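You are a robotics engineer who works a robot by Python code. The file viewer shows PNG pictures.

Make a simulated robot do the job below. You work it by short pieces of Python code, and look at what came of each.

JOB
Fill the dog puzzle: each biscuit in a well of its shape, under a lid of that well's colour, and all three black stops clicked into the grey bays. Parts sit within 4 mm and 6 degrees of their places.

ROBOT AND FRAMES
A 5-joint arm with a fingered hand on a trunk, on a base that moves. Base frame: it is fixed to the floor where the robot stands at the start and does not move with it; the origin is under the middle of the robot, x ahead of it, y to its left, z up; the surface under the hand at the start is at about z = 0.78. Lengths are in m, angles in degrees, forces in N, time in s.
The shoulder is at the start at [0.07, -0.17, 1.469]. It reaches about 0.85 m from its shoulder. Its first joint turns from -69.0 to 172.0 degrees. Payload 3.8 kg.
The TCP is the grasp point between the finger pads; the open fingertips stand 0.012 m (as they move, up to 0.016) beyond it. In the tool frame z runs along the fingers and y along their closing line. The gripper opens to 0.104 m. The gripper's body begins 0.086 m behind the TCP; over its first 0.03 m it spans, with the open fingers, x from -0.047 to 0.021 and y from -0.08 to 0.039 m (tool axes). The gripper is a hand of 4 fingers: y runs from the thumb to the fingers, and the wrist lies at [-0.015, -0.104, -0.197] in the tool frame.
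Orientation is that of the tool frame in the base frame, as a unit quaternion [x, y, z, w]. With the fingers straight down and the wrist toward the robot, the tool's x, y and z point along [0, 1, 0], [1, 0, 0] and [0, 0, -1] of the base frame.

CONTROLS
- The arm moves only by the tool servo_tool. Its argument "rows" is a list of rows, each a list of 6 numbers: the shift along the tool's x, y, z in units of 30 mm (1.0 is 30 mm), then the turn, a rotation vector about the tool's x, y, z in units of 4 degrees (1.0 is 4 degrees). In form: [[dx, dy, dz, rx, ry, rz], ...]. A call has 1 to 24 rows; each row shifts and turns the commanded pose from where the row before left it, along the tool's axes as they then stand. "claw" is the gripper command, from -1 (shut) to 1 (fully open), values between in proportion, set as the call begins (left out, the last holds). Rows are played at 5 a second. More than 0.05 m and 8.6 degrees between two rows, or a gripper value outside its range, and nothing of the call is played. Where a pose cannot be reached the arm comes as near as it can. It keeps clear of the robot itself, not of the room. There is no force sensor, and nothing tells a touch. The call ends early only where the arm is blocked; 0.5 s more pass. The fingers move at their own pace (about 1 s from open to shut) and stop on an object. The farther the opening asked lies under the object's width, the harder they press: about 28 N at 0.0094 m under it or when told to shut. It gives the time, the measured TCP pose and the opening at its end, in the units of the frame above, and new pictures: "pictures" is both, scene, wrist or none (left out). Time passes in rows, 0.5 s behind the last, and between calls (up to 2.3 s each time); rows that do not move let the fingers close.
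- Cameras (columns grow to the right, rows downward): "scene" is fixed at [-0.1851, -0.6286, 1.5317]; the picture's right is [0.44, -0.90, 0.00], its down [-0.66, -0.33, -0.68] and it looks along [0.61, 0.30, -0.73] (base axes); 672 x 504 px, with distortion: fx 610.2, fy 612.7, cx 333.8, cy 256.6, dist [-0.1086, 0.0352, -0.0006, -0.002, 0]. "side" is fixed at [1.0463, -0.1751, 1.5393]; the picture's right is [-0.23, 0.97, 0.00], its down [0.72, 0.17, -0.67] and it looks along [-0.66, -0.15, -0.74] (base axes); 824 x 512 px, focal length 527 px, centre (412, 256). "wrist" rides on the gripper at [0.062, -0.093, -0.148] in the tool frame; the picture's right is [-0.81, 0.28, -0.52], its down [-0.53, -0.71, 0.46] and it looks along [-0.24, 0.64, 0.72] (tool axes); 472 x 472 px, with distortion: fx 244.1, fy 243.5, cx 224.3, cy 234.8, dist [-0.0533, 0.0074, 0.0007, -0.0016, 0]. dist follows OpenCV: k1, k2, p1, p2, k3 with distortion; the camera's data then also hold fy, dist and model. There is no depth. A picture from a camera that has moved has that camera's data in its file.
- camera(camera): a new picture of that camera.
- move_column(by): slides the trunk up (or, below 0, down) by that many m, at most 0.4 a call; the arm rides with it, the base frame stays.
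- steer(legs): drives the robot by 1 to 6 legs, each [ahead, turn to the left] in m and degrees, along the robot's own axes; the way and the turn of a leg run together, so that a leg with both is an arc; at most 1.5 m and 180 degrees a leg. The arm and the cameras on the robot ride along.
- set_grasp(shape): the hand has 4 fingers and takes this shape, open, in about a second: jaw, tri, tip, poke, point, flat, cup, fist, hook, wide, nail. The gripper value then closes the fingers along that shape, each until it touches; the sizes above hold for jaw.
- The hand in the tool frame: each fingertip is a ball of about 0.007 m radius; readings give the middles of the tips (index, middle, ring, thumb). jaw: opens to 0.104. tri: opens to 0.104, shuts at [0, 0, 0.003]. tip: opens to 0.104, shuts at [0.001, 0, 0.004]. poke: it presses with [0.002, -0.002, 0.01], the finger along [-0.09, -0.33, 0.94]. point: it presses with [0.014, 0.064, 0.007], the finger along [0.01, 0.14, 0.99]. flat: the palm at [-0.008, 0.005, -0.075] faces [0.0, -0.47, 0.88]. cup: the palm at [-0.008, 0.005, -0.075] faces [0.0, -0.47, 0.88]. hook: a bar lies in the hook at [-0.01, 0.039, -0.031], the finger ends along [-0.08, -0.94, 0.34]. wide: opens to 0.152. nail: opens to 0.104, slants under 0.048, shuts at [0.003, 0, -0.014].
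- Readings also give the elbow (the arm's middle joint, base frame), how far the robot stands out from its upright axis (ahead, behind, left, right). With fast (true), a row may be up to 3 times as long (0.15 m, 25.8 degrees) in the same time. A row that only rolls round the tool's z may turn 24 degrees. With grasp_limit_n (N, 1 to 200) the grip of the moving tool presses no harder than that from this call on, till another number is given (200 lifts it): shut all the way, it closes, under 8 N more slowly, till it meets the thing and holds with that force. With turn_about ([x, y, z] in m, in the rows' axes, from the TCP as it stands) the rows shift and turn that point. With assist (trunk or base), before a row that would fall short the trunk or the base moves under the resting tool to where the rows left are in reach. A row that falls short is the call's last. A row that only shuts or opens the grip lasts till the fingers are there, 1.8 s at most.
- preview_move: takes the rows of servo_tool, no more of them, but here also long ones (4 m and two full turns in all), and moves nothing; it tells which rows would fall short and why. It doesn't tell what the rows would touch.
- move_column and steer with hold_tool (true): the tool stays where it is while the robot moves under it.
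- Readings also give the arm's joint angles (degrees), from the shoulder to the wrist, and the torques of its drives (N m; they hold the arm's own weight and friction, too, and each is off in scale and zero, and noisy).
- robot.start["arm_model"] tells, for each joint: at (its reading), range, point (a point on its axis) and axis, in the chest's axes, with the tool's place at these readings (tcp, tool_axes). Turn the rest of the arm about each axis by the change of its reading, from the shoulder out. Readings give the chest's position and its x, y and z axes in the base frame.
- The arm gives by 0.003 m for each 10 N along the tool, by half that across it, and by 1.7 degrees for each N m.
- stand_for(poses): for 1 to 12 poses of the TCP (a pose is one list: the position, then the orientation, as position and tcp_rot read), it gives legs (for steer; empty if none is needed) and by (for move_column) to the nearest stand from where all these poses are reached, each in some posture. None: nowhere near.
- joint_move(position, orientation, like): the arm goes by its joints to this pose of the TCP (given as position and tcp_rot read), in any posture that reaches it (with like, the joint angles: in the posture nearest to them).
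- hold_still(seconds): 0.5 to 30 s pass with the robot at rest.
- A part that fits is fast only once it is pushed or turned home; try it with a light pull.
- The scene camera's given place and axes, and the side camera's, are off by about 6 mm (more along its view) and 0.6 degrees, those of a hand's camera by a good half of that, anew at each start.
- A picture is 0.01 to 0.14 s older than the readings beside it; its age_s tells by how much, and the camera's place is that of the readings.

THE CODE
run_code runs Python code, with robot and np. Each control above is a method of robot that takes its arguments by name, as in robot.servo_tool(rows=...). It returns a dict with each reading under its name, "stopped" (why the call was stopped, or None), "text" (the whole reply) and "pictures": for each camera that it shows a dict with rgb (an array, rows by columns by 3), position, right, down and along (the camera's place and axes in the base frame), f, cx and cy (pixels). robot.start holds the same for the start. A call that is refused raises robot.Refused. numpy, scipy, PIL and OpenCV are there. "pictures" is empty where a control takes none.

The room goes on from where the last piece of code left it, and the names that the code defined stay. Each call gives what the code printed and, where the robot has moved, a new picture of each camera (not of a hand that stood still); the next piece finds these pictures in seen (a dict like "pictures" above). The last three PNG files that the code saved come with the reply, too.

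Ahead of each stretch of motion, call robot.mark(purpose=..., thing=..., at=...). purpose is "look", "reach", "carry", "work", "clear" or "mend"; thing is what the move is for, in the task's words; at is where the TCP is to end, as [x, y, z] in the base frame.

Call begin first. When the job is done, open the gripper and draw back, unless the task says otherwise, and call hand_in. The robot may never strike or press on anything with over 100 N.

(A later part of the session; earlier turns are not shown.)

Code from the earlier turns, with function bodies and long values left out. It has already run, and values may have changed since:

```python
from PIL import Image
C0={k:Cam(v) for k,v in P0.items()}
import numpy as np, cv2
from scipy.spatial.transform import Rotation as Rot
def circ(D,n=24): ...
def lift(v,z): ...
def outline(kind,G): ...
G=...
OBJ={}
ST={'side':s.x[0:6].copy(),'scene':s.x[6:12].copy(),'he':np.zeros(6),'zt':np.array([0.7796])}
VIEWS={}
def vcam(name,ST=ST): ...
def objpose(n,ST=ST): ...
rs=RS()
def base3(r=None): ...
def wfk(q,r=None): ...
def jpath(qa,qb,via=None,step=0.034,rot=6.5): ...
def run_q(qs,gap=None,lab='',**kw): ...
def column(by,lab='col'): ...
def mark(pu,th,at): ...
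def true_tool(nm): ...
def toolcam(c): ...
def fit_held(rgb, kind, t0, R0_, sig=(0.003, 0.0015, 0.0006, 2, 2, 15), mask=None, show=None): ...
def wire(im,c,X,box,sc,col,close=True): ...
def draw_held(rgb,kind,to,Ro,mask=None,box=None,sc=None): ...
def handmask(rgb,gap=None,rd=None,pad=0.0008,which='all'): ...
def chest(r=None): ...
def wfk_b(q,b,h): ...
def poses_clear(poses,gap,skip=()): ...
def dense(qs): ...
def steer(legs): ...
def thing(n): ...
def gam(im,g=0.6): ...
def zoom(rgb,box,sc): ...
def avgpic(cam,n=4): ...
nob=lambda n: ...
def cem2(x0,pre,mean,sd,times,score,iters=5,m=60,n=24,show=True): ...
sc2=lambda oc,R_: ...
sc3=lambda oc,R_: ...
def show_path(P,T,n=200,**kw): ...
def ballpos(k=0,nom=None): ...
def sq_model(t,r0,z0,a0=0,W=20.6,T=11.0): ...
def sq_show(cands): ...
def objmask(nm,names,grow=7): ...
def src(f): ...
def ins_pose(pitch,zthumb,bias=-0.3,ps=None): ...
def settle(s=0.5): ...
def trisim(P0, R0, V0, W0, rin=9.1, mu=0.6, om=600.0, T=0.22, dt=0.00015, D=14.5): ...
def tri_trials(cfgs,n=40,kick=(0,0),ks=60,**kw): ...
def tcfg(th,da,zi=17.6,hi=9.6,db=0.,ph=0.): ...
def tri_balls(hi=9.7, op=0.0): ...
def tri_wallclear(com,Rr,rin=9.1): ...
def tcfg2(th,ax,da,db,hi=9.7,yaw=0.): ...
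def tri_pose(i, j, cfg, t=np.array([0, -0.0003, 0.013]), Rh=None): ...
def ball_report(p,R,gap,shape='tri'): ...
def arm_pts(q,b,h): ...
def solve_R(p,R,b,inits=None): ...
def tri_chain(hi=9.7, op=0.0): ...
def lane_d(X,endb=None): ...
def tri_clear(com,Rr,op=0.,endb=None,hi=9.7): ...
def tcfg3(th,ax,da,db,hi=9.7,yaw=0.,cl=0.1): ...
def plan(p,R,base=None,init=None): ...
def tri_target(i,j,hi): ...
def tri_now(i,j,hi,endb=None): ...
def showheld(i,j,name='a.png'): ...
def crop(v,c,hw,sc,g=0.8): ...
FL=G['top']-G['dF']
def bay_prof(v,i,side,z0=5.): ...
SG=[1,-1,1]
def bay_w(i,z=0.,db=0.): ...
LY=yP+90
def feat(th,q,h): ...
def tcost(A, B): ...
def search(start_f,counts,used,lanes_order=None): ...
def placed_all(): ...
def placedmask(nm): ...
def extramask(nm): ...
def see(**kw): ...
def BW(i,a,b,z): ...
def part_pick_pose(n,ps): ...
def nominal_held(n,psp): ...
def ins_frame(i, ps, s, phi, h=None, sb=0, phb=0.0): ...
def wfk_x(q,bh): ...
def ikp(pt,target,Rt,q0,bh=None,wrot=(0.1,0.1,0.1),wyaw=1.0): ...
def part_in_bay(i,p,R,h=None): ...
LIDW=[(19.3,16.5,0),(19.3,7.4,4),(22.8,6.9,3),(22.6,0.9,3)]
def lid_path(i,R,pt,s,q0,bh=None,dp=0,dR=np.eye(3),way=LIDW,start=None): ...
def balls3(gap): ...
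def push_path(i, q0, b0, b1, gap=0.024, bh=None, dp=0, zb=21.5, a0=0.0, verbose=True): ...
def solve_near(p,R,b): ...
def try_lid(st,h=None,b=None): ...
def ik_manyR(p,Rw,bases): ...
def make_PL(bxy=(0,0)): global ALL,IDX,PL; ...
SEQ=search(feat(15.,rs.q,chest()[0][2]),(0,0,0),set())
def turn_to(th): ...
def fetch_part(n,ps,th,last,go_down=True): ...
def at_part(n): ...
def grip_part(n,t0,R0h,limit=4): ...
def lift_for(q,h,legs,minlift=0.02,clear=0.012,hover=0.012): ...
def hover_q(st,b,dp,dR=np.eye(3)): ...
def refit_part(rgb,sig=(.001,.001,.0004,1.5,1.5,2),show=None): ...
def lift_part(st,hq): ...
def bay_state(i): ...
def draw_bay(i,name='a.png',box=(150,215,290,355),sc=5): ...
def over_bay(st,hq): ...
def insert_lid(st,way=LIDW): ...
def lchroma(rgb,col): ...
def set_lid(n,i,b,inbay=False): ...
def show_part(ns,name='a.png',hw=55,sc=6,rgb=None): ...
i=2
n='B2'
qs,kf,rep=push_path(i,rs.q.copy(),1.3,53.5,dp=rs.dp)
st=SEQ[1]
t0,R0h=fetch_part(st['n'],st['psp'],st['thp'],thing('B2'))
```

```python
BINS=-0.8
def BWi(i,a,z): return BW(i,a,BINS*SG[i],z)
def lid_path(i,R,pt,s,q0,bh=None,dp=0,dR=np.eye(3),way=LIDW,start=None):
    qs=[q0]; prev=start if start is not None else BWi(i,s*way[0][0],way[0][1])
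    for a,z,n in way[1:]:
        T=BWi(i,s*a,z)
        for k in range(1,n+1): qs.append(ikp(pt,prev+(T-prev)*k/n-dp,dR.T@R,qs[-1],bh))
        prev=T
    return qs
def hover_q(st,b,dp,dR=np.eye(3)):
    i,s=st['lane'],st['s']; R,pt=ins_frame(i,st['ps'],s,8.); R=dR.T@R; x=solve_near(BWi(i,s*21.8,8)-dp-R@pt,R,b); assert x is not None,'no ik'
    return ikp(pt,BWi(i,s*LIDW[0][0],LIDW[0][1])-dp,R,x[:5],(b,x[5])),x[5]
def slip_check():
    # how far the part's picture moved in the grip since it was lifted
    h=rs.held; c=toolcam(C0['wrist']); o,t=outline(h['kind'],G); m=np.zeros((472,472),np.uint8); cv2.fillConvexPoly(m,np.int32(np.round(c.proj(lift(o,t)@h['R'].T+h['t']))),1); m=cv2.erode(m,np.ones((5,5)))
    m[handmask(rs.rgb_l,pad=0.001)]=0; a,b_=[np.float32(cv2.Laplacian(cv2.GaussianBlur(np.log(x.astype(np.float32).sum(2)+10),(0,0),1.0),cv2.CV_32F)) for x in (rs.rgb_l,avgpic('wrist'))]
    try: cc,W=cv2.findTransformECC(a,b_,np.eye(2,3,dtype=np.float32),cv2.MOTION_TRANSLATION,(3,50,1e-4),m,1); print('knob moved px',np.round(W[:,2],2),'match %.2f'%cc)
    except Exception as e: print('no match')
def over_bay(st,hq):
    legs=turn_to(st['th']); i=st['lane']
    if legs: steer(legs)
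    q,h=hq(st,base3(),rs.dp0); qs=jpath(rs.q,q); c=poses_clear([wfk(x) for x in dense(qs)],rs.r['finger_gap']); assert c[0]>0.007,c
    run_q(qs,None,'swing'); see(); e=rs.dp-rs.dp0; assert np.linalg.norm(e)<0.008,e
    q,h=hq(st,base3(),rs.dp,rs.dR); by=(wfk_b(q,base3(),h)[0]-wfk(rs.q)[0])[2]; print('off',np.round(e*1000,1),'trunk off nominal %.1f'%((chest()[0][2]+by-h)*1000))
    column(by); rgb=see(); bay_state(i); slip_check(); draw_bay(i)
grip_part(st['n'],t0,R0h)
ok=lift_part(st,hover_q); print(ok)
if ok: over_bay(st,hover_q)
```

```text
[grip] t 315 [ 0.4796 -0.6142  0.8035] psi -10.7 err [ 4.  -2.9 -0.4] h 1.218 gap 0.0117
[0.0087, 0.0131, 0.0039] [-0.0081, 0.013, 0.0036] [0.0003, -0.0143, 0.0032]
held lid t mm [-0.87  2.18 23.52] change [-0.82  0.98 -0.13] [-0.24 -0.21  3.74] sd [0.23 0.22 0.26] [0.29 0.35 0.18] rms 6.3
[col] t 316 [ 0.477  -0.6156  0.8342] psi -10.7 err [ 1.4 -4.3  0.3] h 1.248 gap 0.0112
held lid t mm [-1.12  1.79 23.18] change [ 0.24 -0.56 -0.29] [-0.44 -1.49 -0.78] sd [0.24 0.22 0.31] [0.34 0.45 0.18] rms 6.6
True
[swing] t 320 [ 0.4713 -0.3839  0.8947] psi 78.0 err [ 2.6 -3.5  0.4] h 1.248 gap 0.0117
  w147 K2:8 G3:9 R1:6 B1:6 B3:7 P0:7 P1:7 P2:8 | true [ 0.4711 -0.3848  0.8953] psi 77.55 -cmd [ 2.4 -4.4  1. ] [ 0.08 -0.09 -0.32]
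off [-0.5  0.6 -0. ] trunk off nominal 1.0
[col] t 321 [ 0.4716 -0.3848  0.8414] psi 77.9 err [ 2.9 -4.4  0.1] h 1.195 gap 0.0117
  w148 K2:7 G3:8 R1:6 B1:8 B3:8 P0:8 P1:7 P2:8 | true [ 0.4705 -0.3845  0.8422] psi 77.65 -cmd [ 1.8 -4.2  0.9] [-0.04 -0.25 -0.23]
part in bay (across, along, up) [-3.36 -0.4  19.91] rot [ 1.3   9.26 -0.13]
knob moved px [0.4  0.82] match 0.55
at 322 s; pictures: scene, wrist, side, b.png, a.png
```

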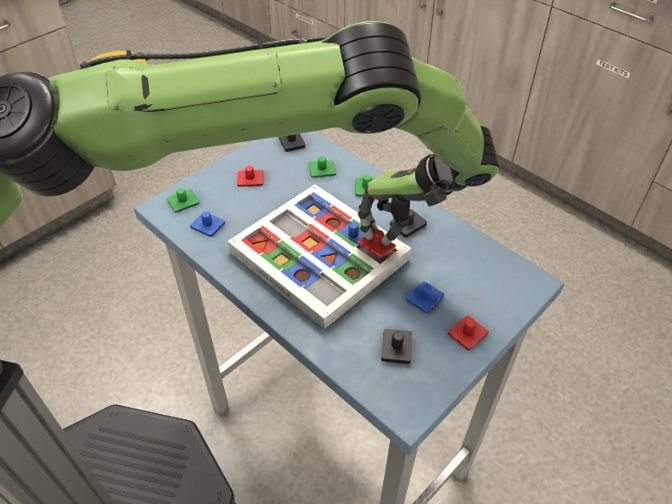

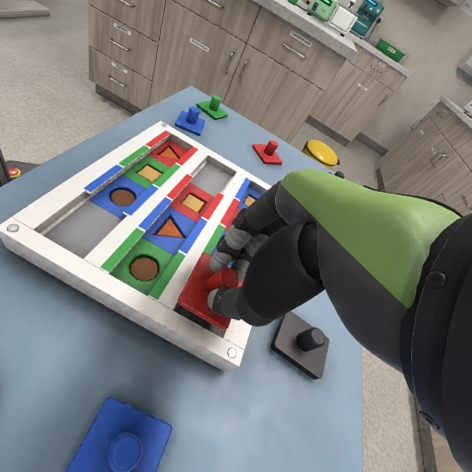

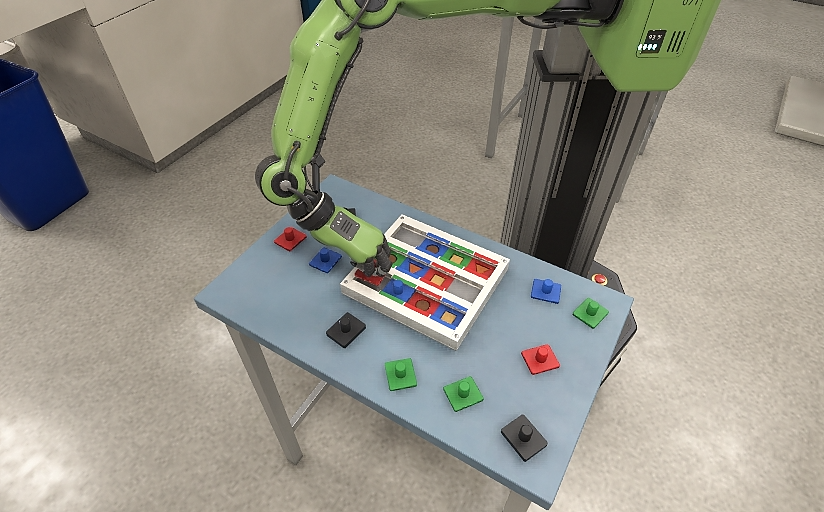

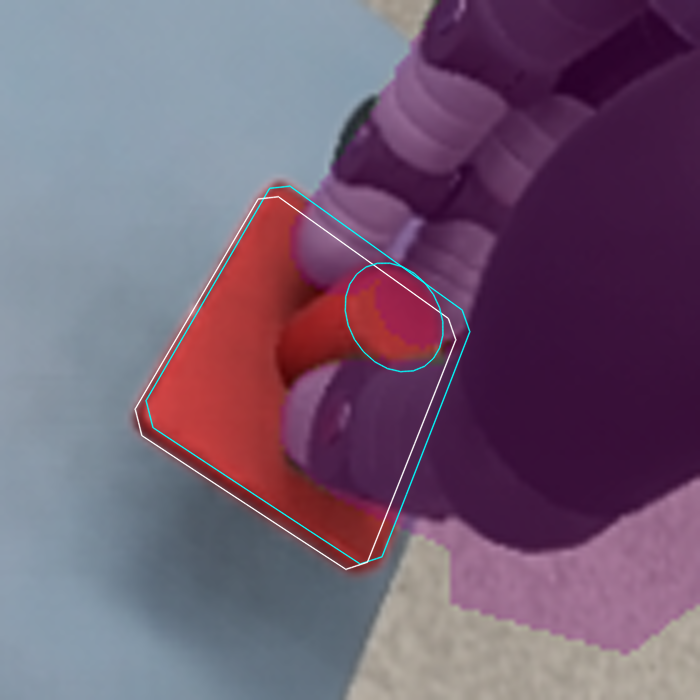

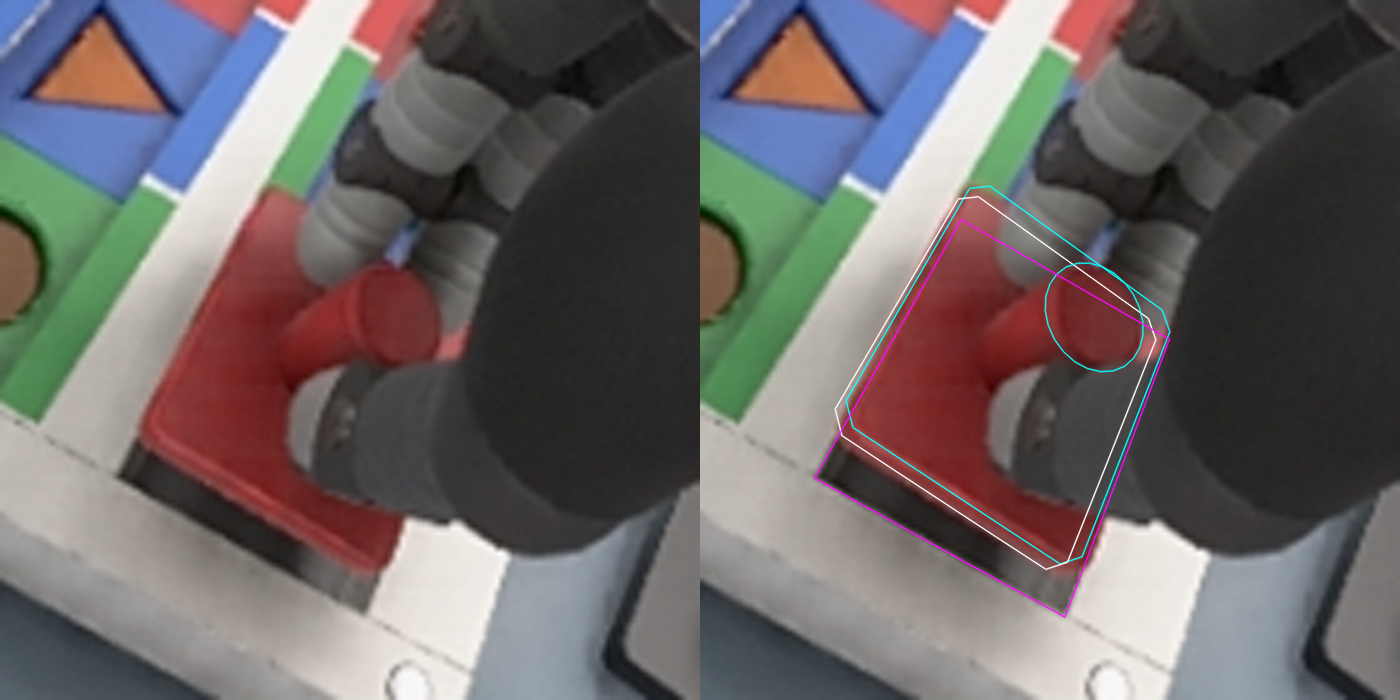

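```python
def lchroma(rgb,col):
    f=rgb.astype(float); k={'R':0,'G':1,'B':2}[col]; o=np.delete(f,k,2).mean(2); c=f[...,k]-o; ref_=np.median(c[275:295,198:206]); g=np.clip(c/ref_,-0.1,1.5)
    return np.dstack([np.uint8(40+140*g)]*3)
def refit_chroma(rgb,h=None,sig=(.0012,.0012,.0003,3,3,4),show=None):
    h=h or rs.held; ch=lchroma(rgb,h['n'][0]); t,R=fit_held(ch,h['kind'],h['t'],h['R'],sig)
    if show: bx=(165,240,250,335); Image.fromarray(np.hstack([gam(draw_held(rgb,h['kind'],t,R,box=bx,sc=8),0.7),draw_held(ch,h['kind'],t,R,box=bx,sc=8)])).save(show)
    return t,R
refit_chroma(rs.rgb_l); refit_chroma(VIEWS['w147']['cam'].rgb); rgbA=avgpic('wrist'); ta,Ra=refit_chroma(rgbA,show='a.png'); refit_part(rgbA,sig=(.0012,.0012,.0003,3,3,4))
print(rs.r['fingertips'])
```

```text
held lid t mm [-0.96  1.05 22.62] change [ 0.55 -0.71 -0.53] [ 0.08 -1.16  0.08] sd [0.21 0.19 0.23] [0.27 0.3  0.11] rms 7.6
held lid t mm [-0.69  2.63 22.77] change [-1.11 -1.28 -0.12] [-6.29  4.06 -3.55] sd [0.23 0.27 0.28] [0.68 0.53 0.22] rms 10.6
held lid t mm [-1.5   0.9  22.91] change [-0.28 -0.2  -0.31] [ 2.16 -0.48 -2.23] sd [0.23 0.2  0.25] [0.36 0.39 0.16] rms 8.6
held lid t mm [-0.55  2.07 22.95] change [ 0.11 -1.6   0.02] [-5.49  0.87 -3.4 ] sd [0.29 0.3  0.29] [1.05 0.87 0.31] rms 11.2
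[[0.0087, 0.0131, 0.0039], [-0.0081, 0.013, 0.0036], [-0.0248, -0.0055, -0.0615], [-0.0005, -0.0136, 0.0036]]
at 322 s; pictures: a.png
```

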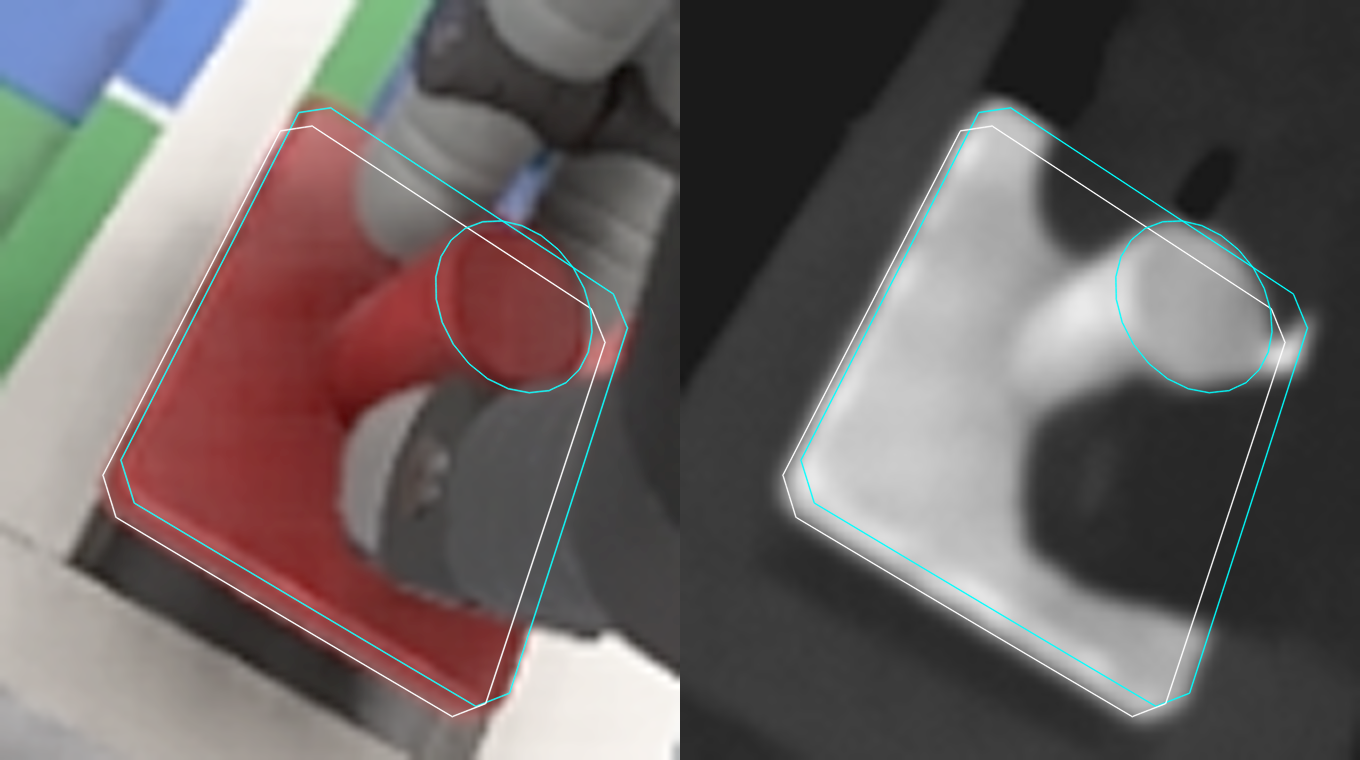

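```python
def update_held(show='c.png'):
    h=rs.held; sg=(.0012,.0012,.00015,3,3,4)
    if 'ref' not in h: h['ref']=(h['t'].copy(),h['R'].copy())+refit_chroma(rs.rgb_l,sig=sg)
    t0,R0_,tc,Rc=h['ref']; t,R=refit_chroma(avgpic('wrist'),dict(h,t=tc,R=Rc),sig=sg,show=show)
    h['t']=t0+t-tc; h['R']=R@Rc.T@R0_; print('moved in grip',np.round((t-tc)*1000,2),np.round(np.degrees(Rot.from_matrix(R@Rc.T).as_rotvec()),2))
update_held(); bay_state(2)
insert_lid(st)
```

```text
held lid t mm [-1.05  1.16 22.99] change [ 0.47 -0.71 -0.16] [-0.23 -1.2   0.02] sd [0.21 0.19 0.14] [0.28 0.31 0.11] rms 7.7
held lid t mm [-1.49  0.88 22.95] change [-0.69  0.4  -0.08] [ 2.17  0.66 -2.27] sd [0.22 0.2  0.14] [0.36 0.39 0.16] rms 8.6
moved in grip [-0.43 -0.28 -0.04] [ 2.17  0.66 -2.27]
part in bay (across, along, up) [-2.9  -0.64 19.86] rot [-0.68  9.69  2.37]
[[-2.2, -0.9, 10.5], [-0.1, 7.9, -0.0]] [[1.3, -0.8, 9.7], [-0.7, 7.2, -0.1]] [[1.0, -0.8, 3.4], [-1.4, 6.4, -0.1]] margin 4.7
[insert] t 324 [ 0.4742 -0.3839  0.8251] psi 75.7 err [ 3.  -2.8  0. ] h 1.195 gap 0.0117
  w149 K2:6 G3:9 R1:6 B1:10 B3:8 P0:7 P1:7 P2:8 | true [ 0.4733 -0.3851  0.8262] psi 75.48 -cmd [ 2.1 -4.   1.1] [ 0.32 -0.28 -0.08]
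part in bay (across, along, up) [ 1.2  -0.44  3.72] rot [-1.03  6.54  0.06]
[[0.0087, 0.0131, 0.0039], [-0.0081, 0.013, 0.0036], [-0.0248, -0.0055, -0.0615], [-0.0005, -0.0136, 0.0036]] [8.62, 5.62, 0.61, -1.48, 0.05, 0.4, -0.04]
at 324 s; pictures: scene, wrist, side, c.png, a.png
```

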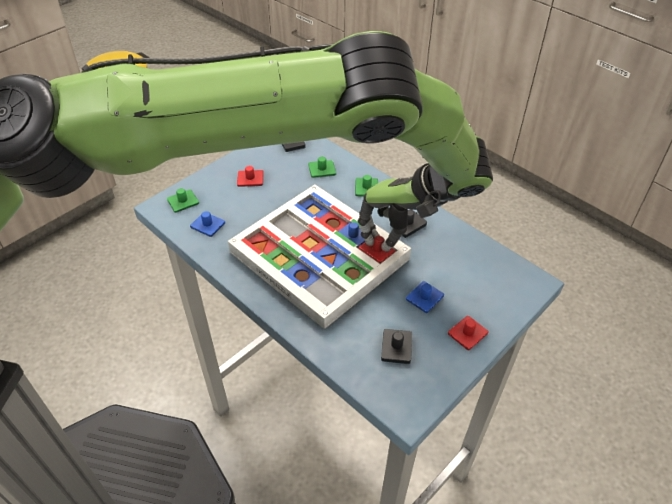

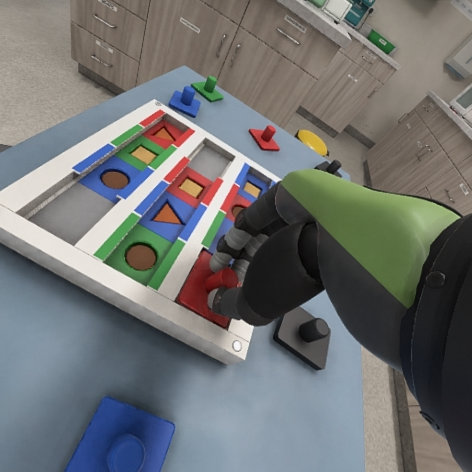

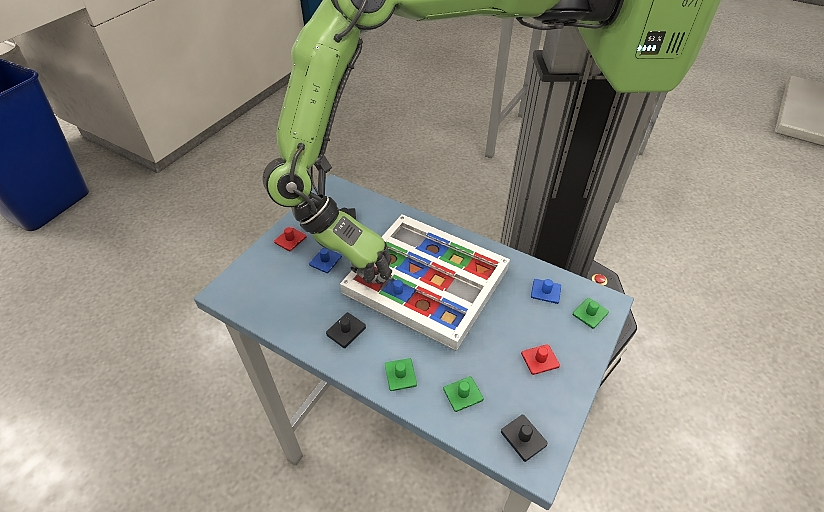

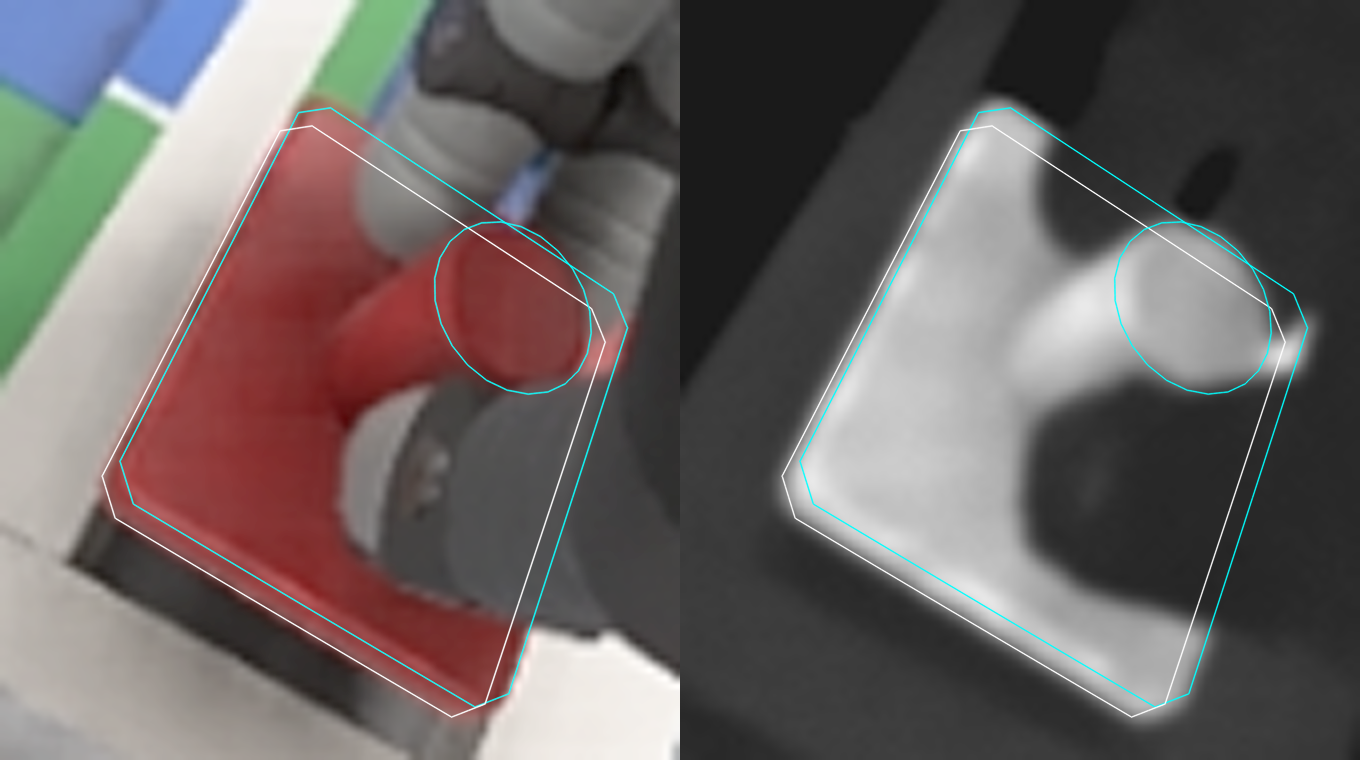

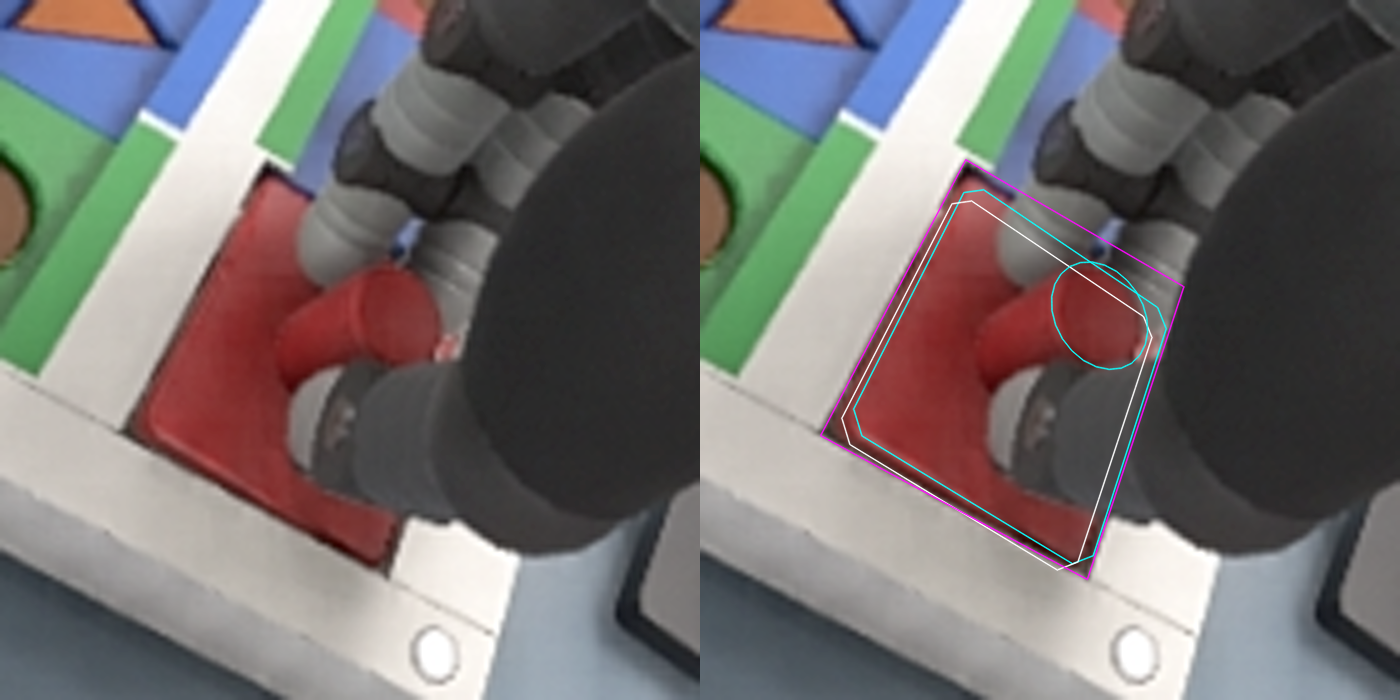

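```python
def release_lid(st,b1):
    i,n=st['lane'],st['n']; c,w=part_in_bay(i,*true_tool(rs.view)); b0=c[1]*SG[i]
    qs,kf,rep=push_path(i,rs.q.copy(),b0,b1,dp=rs.dp); assert rep[:,1].min()>1.5 and rep[:,5].max()<0.5
    mark('work',thing(n),wfk(qs[-1])[0]+rs.dp); run_q(qs[:4],0.024,'release'); rs.held=None; set_lid(n,i,b0,True)
    see(); show_part([n]); return qs[3:]
def push_lid(st,qs,b1):
    i=st['lane']; run_q(qs,lab='push')
    for k,m in enumerate(rs.placed[i][::-1]): set_lid(m,i,b1+49.63*k)
    see(); show_part(rs.placed[i],hw=70,sc=5); print(rs.r['fingertips'],rs.r['joint torques']); rs.dp0=rs.dp.copy(); rs.dp0[2]=0.001
qsP=release_lid(st,54.0)
```

```text
push with thumb ball z 21.5..21.5, over top >2.5, others >8.8, lean <7.5, margin 5.2, xy err 0.00
[release] t 325 [ 0.4712 -0.3785  0.8239] psi 75.6 err [ 1.9 -3.2  0.6] h 1.195 gap 0.0221
  w150 K2:7 G3:10 R1:7 B1:10 P0:7 P1:7 P2:8 | true [ 0.4712 -0.3791  0.8243] psi 75.44 -cmd [ 1.9 -3.8  1. ] [ 0.08 -0.22 -0.33]
at 325 s; pictures: scene, wrist, side, a.png
```

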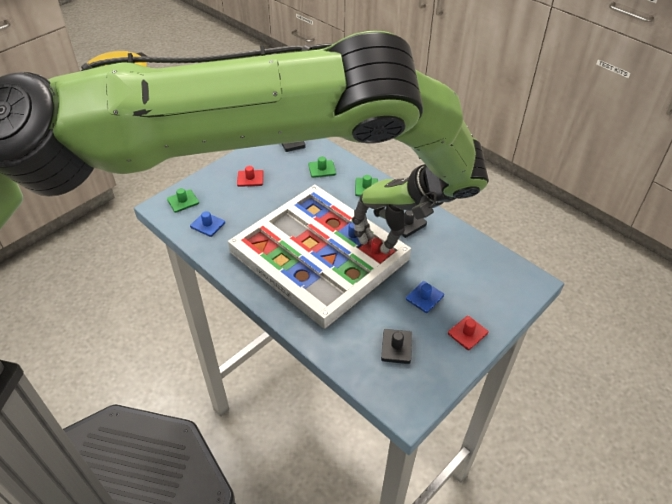

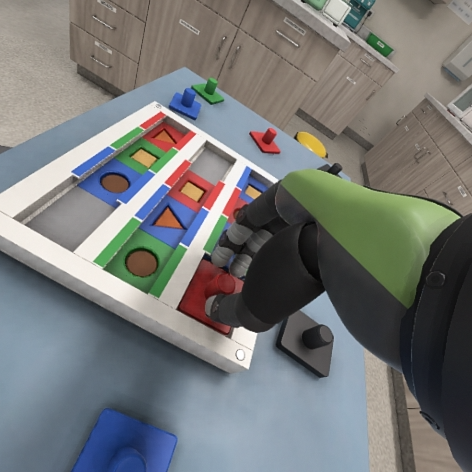

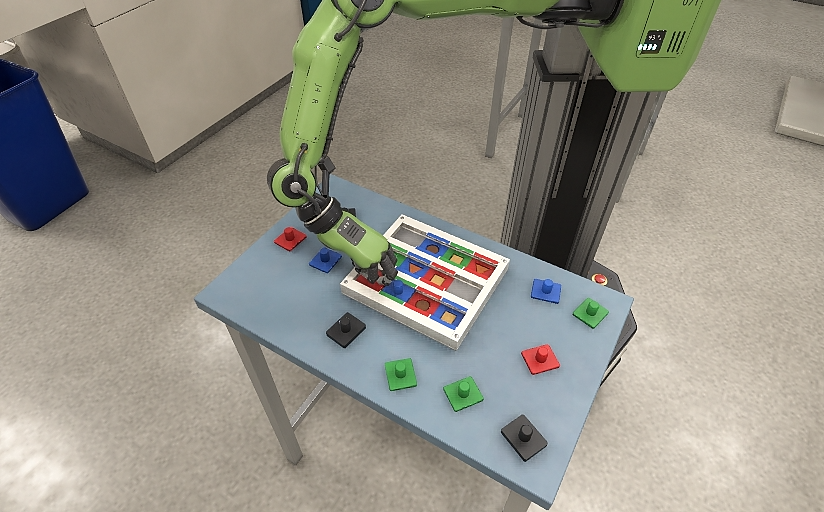

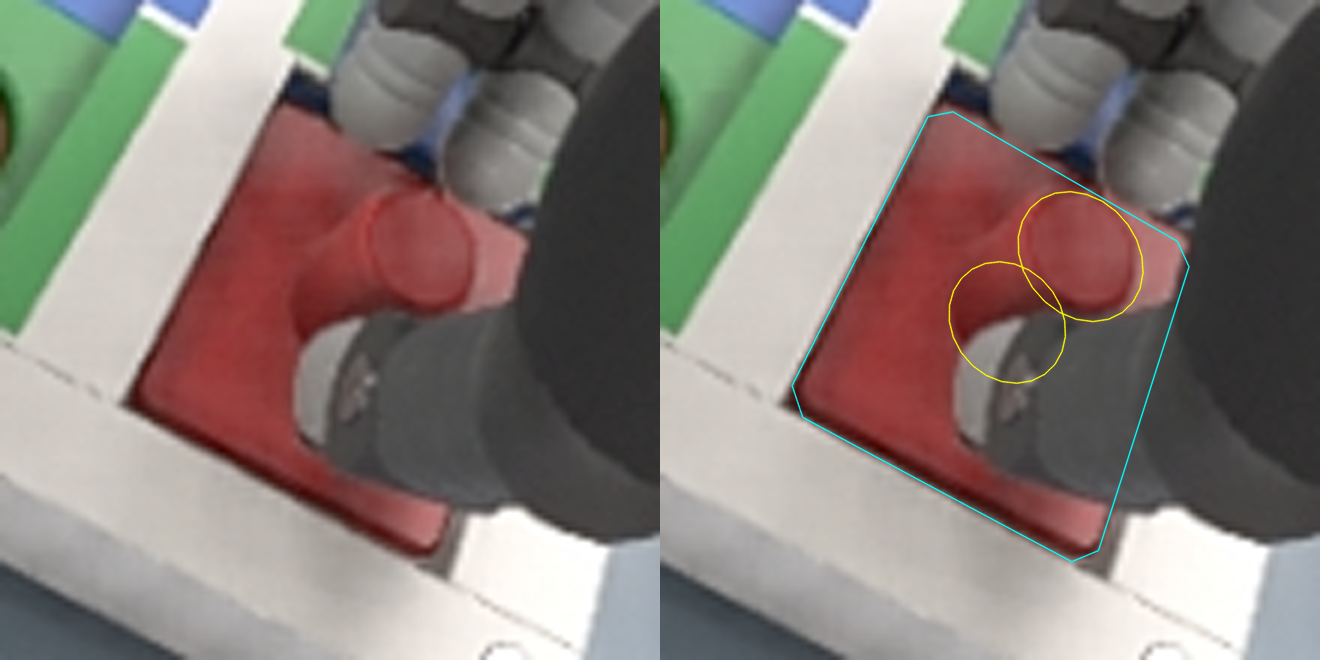

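```python
push_lid(st,qsP,54.0)
```

```text
[push] t 327 [ 0.4873 -0.3266  0.8243] psi 75.7 err [ 1.1 -4.2  1.2] h 1.195 gap 0.0232
  w151 K2:7 G3:8 R1:6 B1:7 P0:6 P1:7 P2:9 | true [ 0.4879 -0.3267  0.8249] psi 75.57 -cmd [ 1.7 -4.3  1.7] [ 0.08 -0.15 -0.11]
[[0.0088, 0.0191, 0.0048], [-0.0088, 0.0193, 0.0037], [-0.0247, -0.0067, -0.0552], [0.0, -0.0203, 0.0033]] [10.86, 5.78, 0.77, -1.18, 0.04, 0.37, 0.01]
at 327 s; pictures: scene, wrist, side, a.png
```

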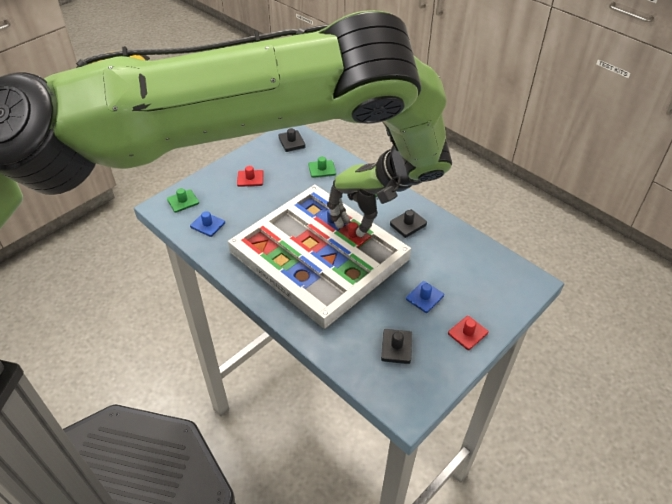

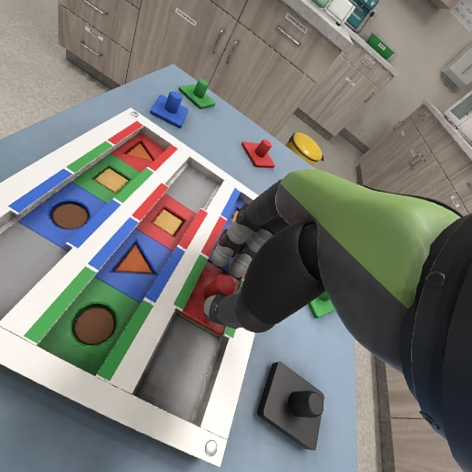

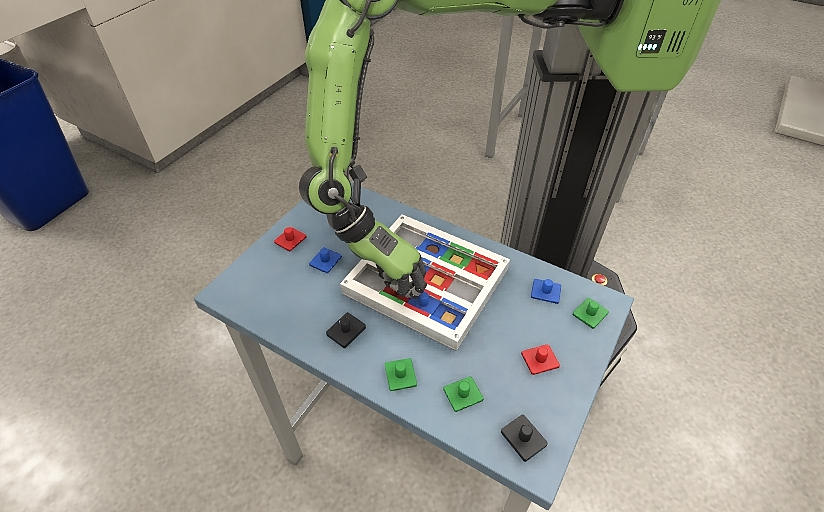

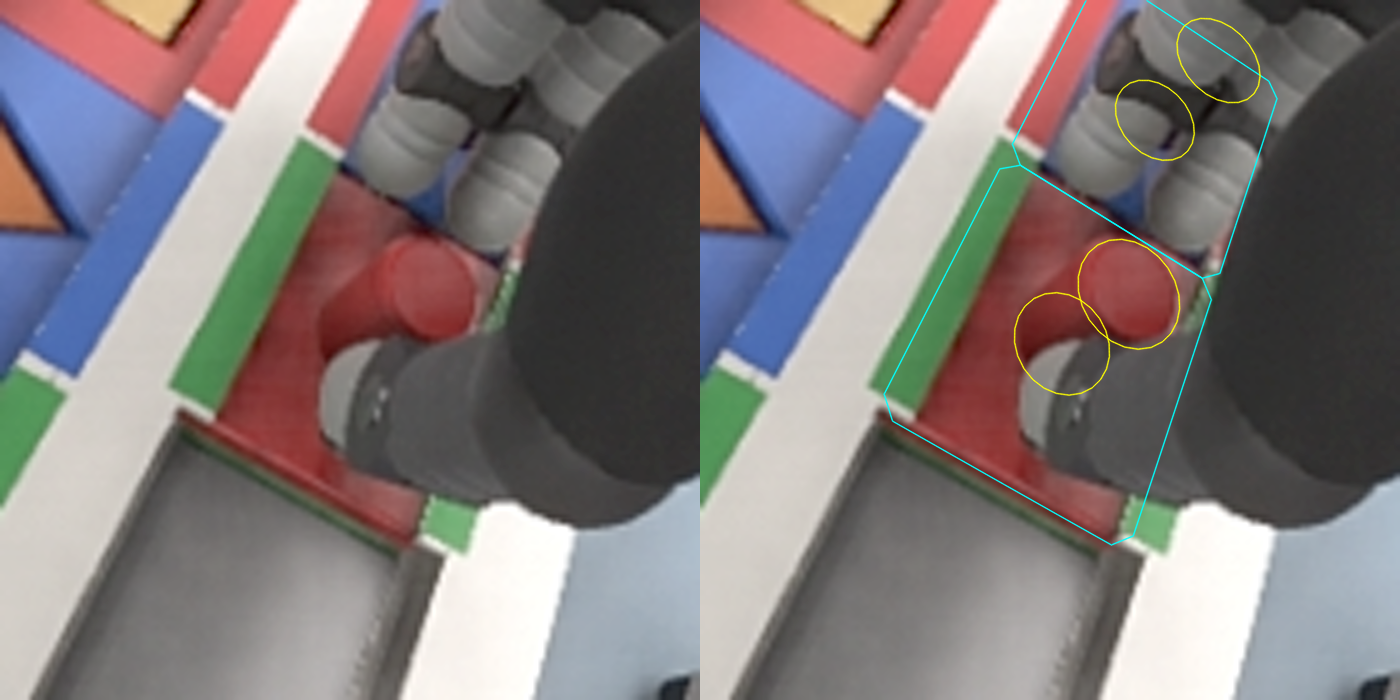

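```python
set_lid('R2',2,55.0); set_lid('B2',2,104.6)
st=SEQ[2]; print(st); try_lid(st)
t0,R0h=fetch_part(st['n'],st['psp'],st['thp'],thing('R2'))
```

```text
{'n': 'G3', 'lane': 2, 'thp': np.float64(42.5), 'psp': np.float64(125.65582561537475), 'th': np.float64(42.5), 'ps': np.int64(50), 's': 1}
side 1 h 1.347 margin 4.2 [[0.9, 10.2, 0.1], [0.1, 8.2, 0.0], [-0.2, 7.5, -0.0], [-0.6, 6.2, -0.1]]
push with thumb ball z 21.6..22.3, over top >2.5, others >8.8, lean <6.2, margin 5.6, xy err 0.00
side -1 h 1.416 margin 16.1 [[0.3, -6.7, -0.0], [-0.1, -8.5, 0.0], [-0.0, -8.1, 0.0], [-0.3, -9.3, 0.0]]
push with thumb ball z 21.5..21.6, over top >3.4, others >9.0, lean <10.3, margin 18.2, xy err 0.08
G3 clearance [(38.0, 'B1'), (72.6, 'R1')]
[col] t 328 [ 0.4889 -0.3267  0.8705] psi 75.8 err [ 2.7 -4.3  0.4] h 1.242 gap 0.0232
[steer] t 330 [ 0.5837 -0.0659  0.8698] psi 103.4 err [ 2.7 -3.6 -1.3] h 1.243 gap 0.0232
base [-0.002   0.0013 42.471 ] [-0.002, 0.0013, 42.7]
[swing] t 332 [0.4439 0.0024 0.8423] psi 125.7 err [ 2.2 -3.  -1.7] h 1.243 gap 0.0302
  w152 G3:6 B1:7 | true [0.4458 0.0019 0.8441] psi 125.95 -cmd [ 4.1 -3.5  0.1] [ 0.07 -0.    0.34]
part check (array([ 0.18,  0.45, -0.  ]), array([0.11, 0.11, 0.  ]), 1)
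correction mm [-2.4 -0.5] deg -0.30
[col] t 334 [0.4439 0.002  0.8056] psi 125.6 err [ 2.2 -3.4 -1.4] h 1.206 gap 0.0302
  w153 G3:8 B1:7 | true [0.4458 0.0015 0.8077] psi 125.64 -cmd [ 4.2 -3.9  0.7] [0.2  0.08 0.03]
part in tool [ 2.   2.8 25.8] 0.0302
at 334 s; pictures: scene, wrist, side, a.png
```

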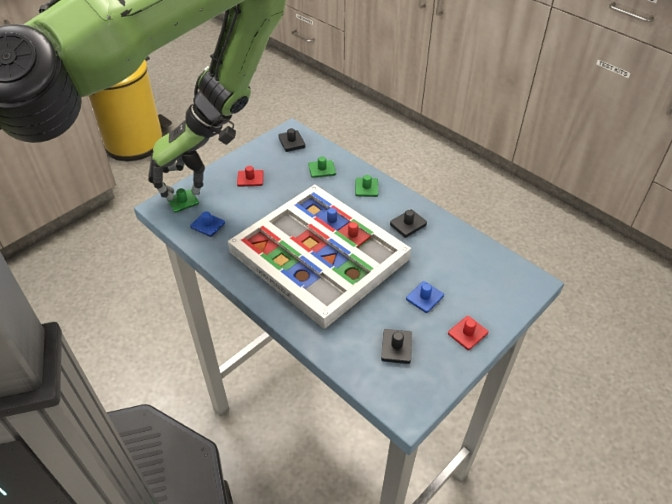

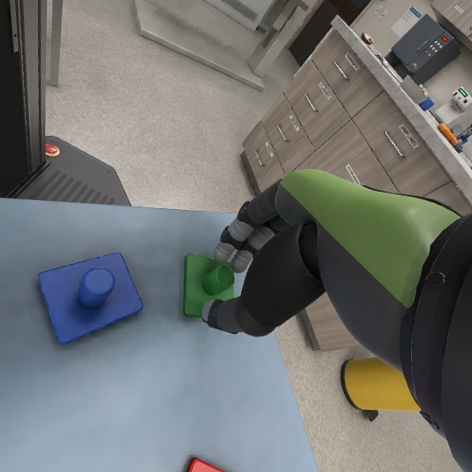

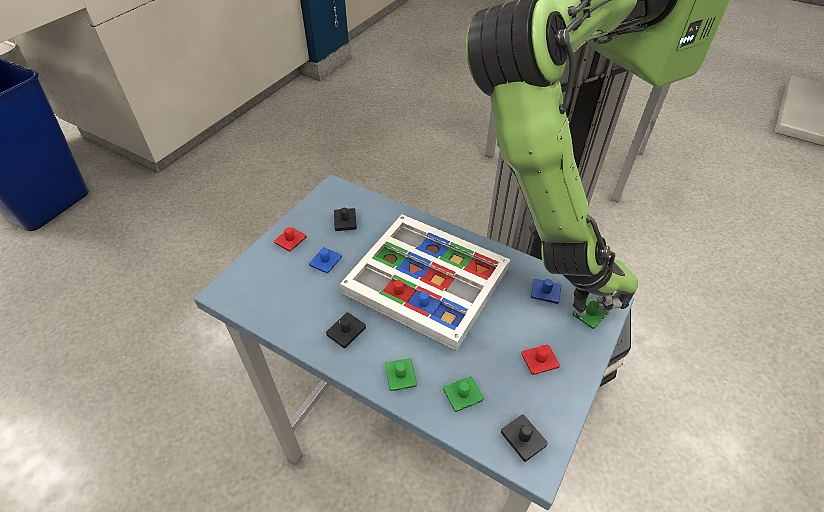

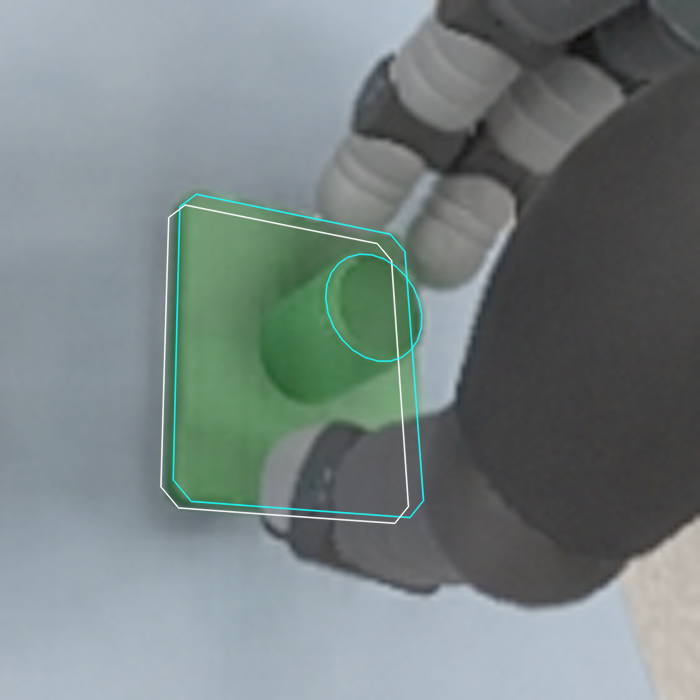

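```python
grip_part(st['n'],t0,R0h); try_lid(st,rs.held,base3())
```

```text
[grip] t 335 [0.4443 0.0021 0.8055] psi 125.6 err [ 2.6 -3.3 -1.5] h 1.206 gap 0.0127
[0.0092, 0.0141, 0.0037] [-0.0094, 0.0134, 0.0029] [-0.0004, -0.0132, 0.0031]
held lid t mm [ 0.8   2.18 25.59] change [ 1.02  1.05 -0.16] [-0.03 -0.45  3.34] sd [0.23 0.24 0.28] [0.39 0.4  0.23] rms 6.5
side 1 h 1.335 margin 3.7 [[1.0, 10.1, 0.1], [0.1, 8.2, 0.0], [-0.2, 7.6, -0.0], [-0.7, 6.3, -0.1]]
push with thumb ball z 21.5..22.2, over top >2.5, others >8.6, lean <6.7, margin 4.7, xy err 0.00
side -1 h 1.404 margin 14.3 [[0.3, -6.7, -0.0], [-0.1, -8.5, 0.0], [-0.0, -8.1, 0.0], [-0.3, -9.3, 0.0]]
push with thumb ball z 21.5..21.6, over top >3.1, others >8.8, lean <9.7, margin 16.0, xy err 0.10
at 335 s; pictures: scene, wrist, side, a.png
```

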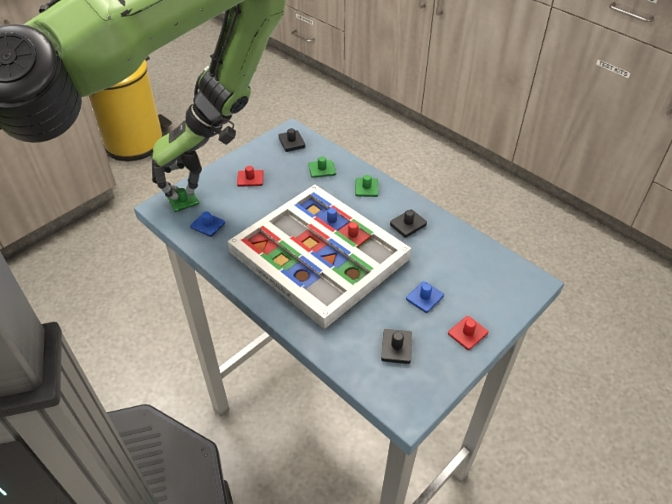

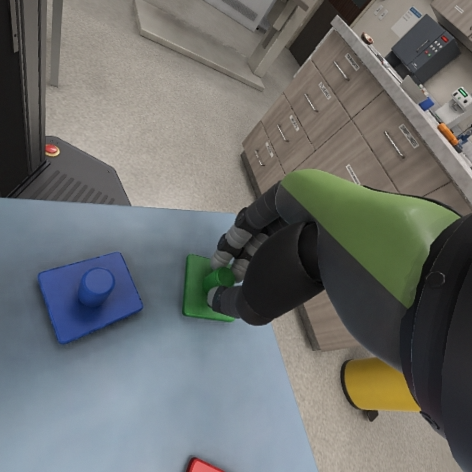

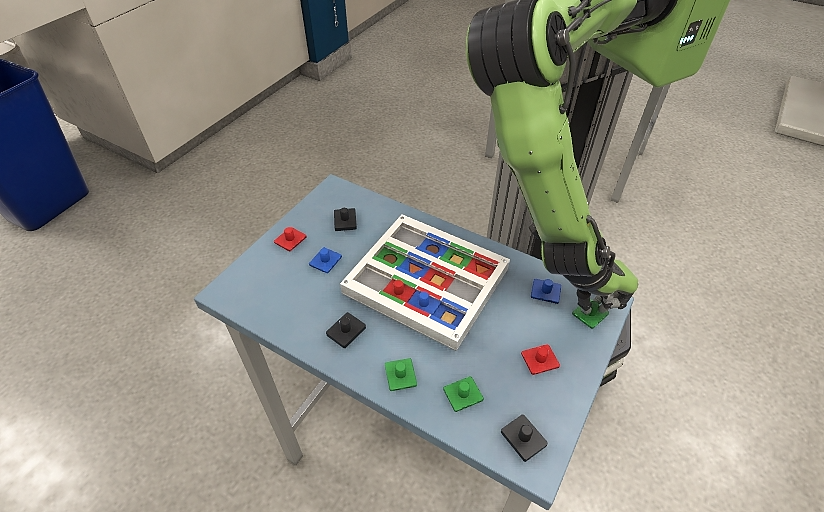

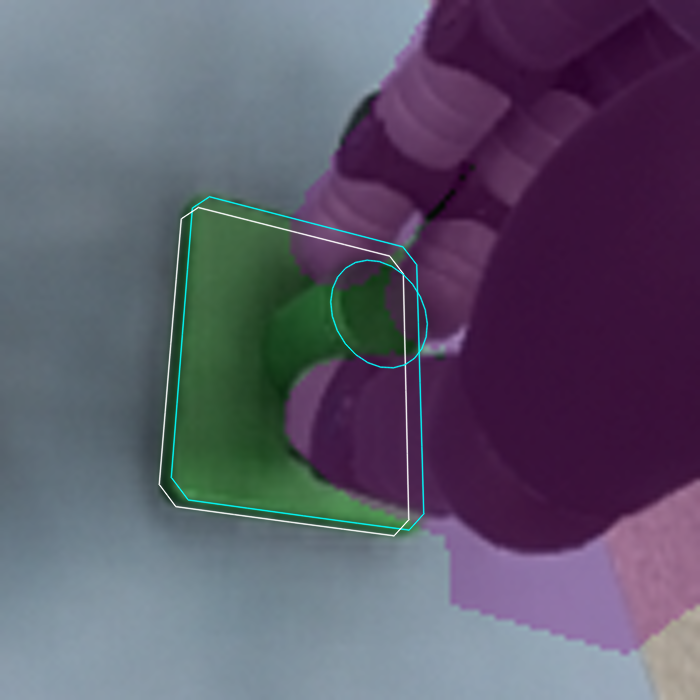

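```python
def over_bay(st,hq):
    legs=turn_to(st['th']); i=st['lane']
    if legs: steer(legs)
    q,h=hq(st,base3(),rs.dp0); qs=jpath(rs.q,q); c=poses_clear([wfk(x) for x in dense(qs)],rs.r['finger_gap']); assert c[0]>0.007,c
    run_q(qs,None,'swing'); see(); e=rs.dp-rs.dp0; assert np.linalg.norm(e)<0.008,e
    q,h=hq(st,base3(),rs.dp,rs.dR); by=(wfk_b(q,base3(),h)[0]-wfk(rs.q)[0])[2]; print('off',np.round(e*1000,1),'trunk off nominal %.1f'%((chest()[0][2]+by-h)*1000))
    column(by); rgb=see()
    if rs.held['kind']=='lid': update_held()
    bay_state(i); draw_bay(i)
ok=lift_part(st,hover_q); print(ok)
if ok: over_bay(st,hover_q)
```

```text
[col] t 338 [0.4446 0.0018 0.9571] psi 125.6 err [ 2.9 -3.6 -0.9] h 1.357 gap 0.0123
held lid t mm [ 0.77  2.09 25.03] change [-0.13 -0.25 -0.54] [-0.45  0.2  -0.78] sd [0.26 0.22 0.32] [0.39 0.55 0.17] rms 7.7
True
[swing] t 341 [ 0.4735 -0.3844  0.8604] psi 52.7 err [ 2.7 -2.6 -0. ] h 1.357 gap 0.0122
  w154 K1:7 G1:5 R1:6 B1:6 B3:6 P0:7 P1:8 P2:10 | true [ 0.473  -0.3841  0.8601] psi 52.94 -cmd [ 2.2 -2.4 -0.4] [ 0.15 -0.31  0.06]
off [ 0.5  1.9 -1.4] trunk off nominal 1.2
[col] t 342 [ 0.4736 -0.3846  0.844 ] psi 52.6 err [ 2.8 -2.8 -1.4] h 1.342 gap 0.0122
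  w155 K1:7 G1:5 R1:6 B1:6 B3:7 P0:7 P1:7 P2:9 | true [ 0.4732 -0.3844  0.8444] psi 52.63 -cmd [ 2.4 -2.6 -1. ] [ 0.18 -0.31 -0.26]
held lid t mm [ 0.57  2.06 25.05] change [-0.29  0.6  -0.03] [1.72 0.28 0.35] sd [0.23 0.21 0.14] [0.38 0.5  0.17] rms 10.5
held lid t mm [ 0.83  1.53 24.94] change [ 0.47 -0.67 -0.1 ] [-0.41 -0.59 -0.27] sd [0.22 0.21 0.14] [0.33 0.47 0.16] rms 9.2
moved in grip [ 0.26 -0.53 -0.11] [-0.41 -0.59 -0.27]
part in bay (across, along, up) [-2.35  0.66 20.7 ] rot [1.46 9.23 0.09]
at 343 s; pictures: scene, wrist, side, b.png, c.png, a.png
```

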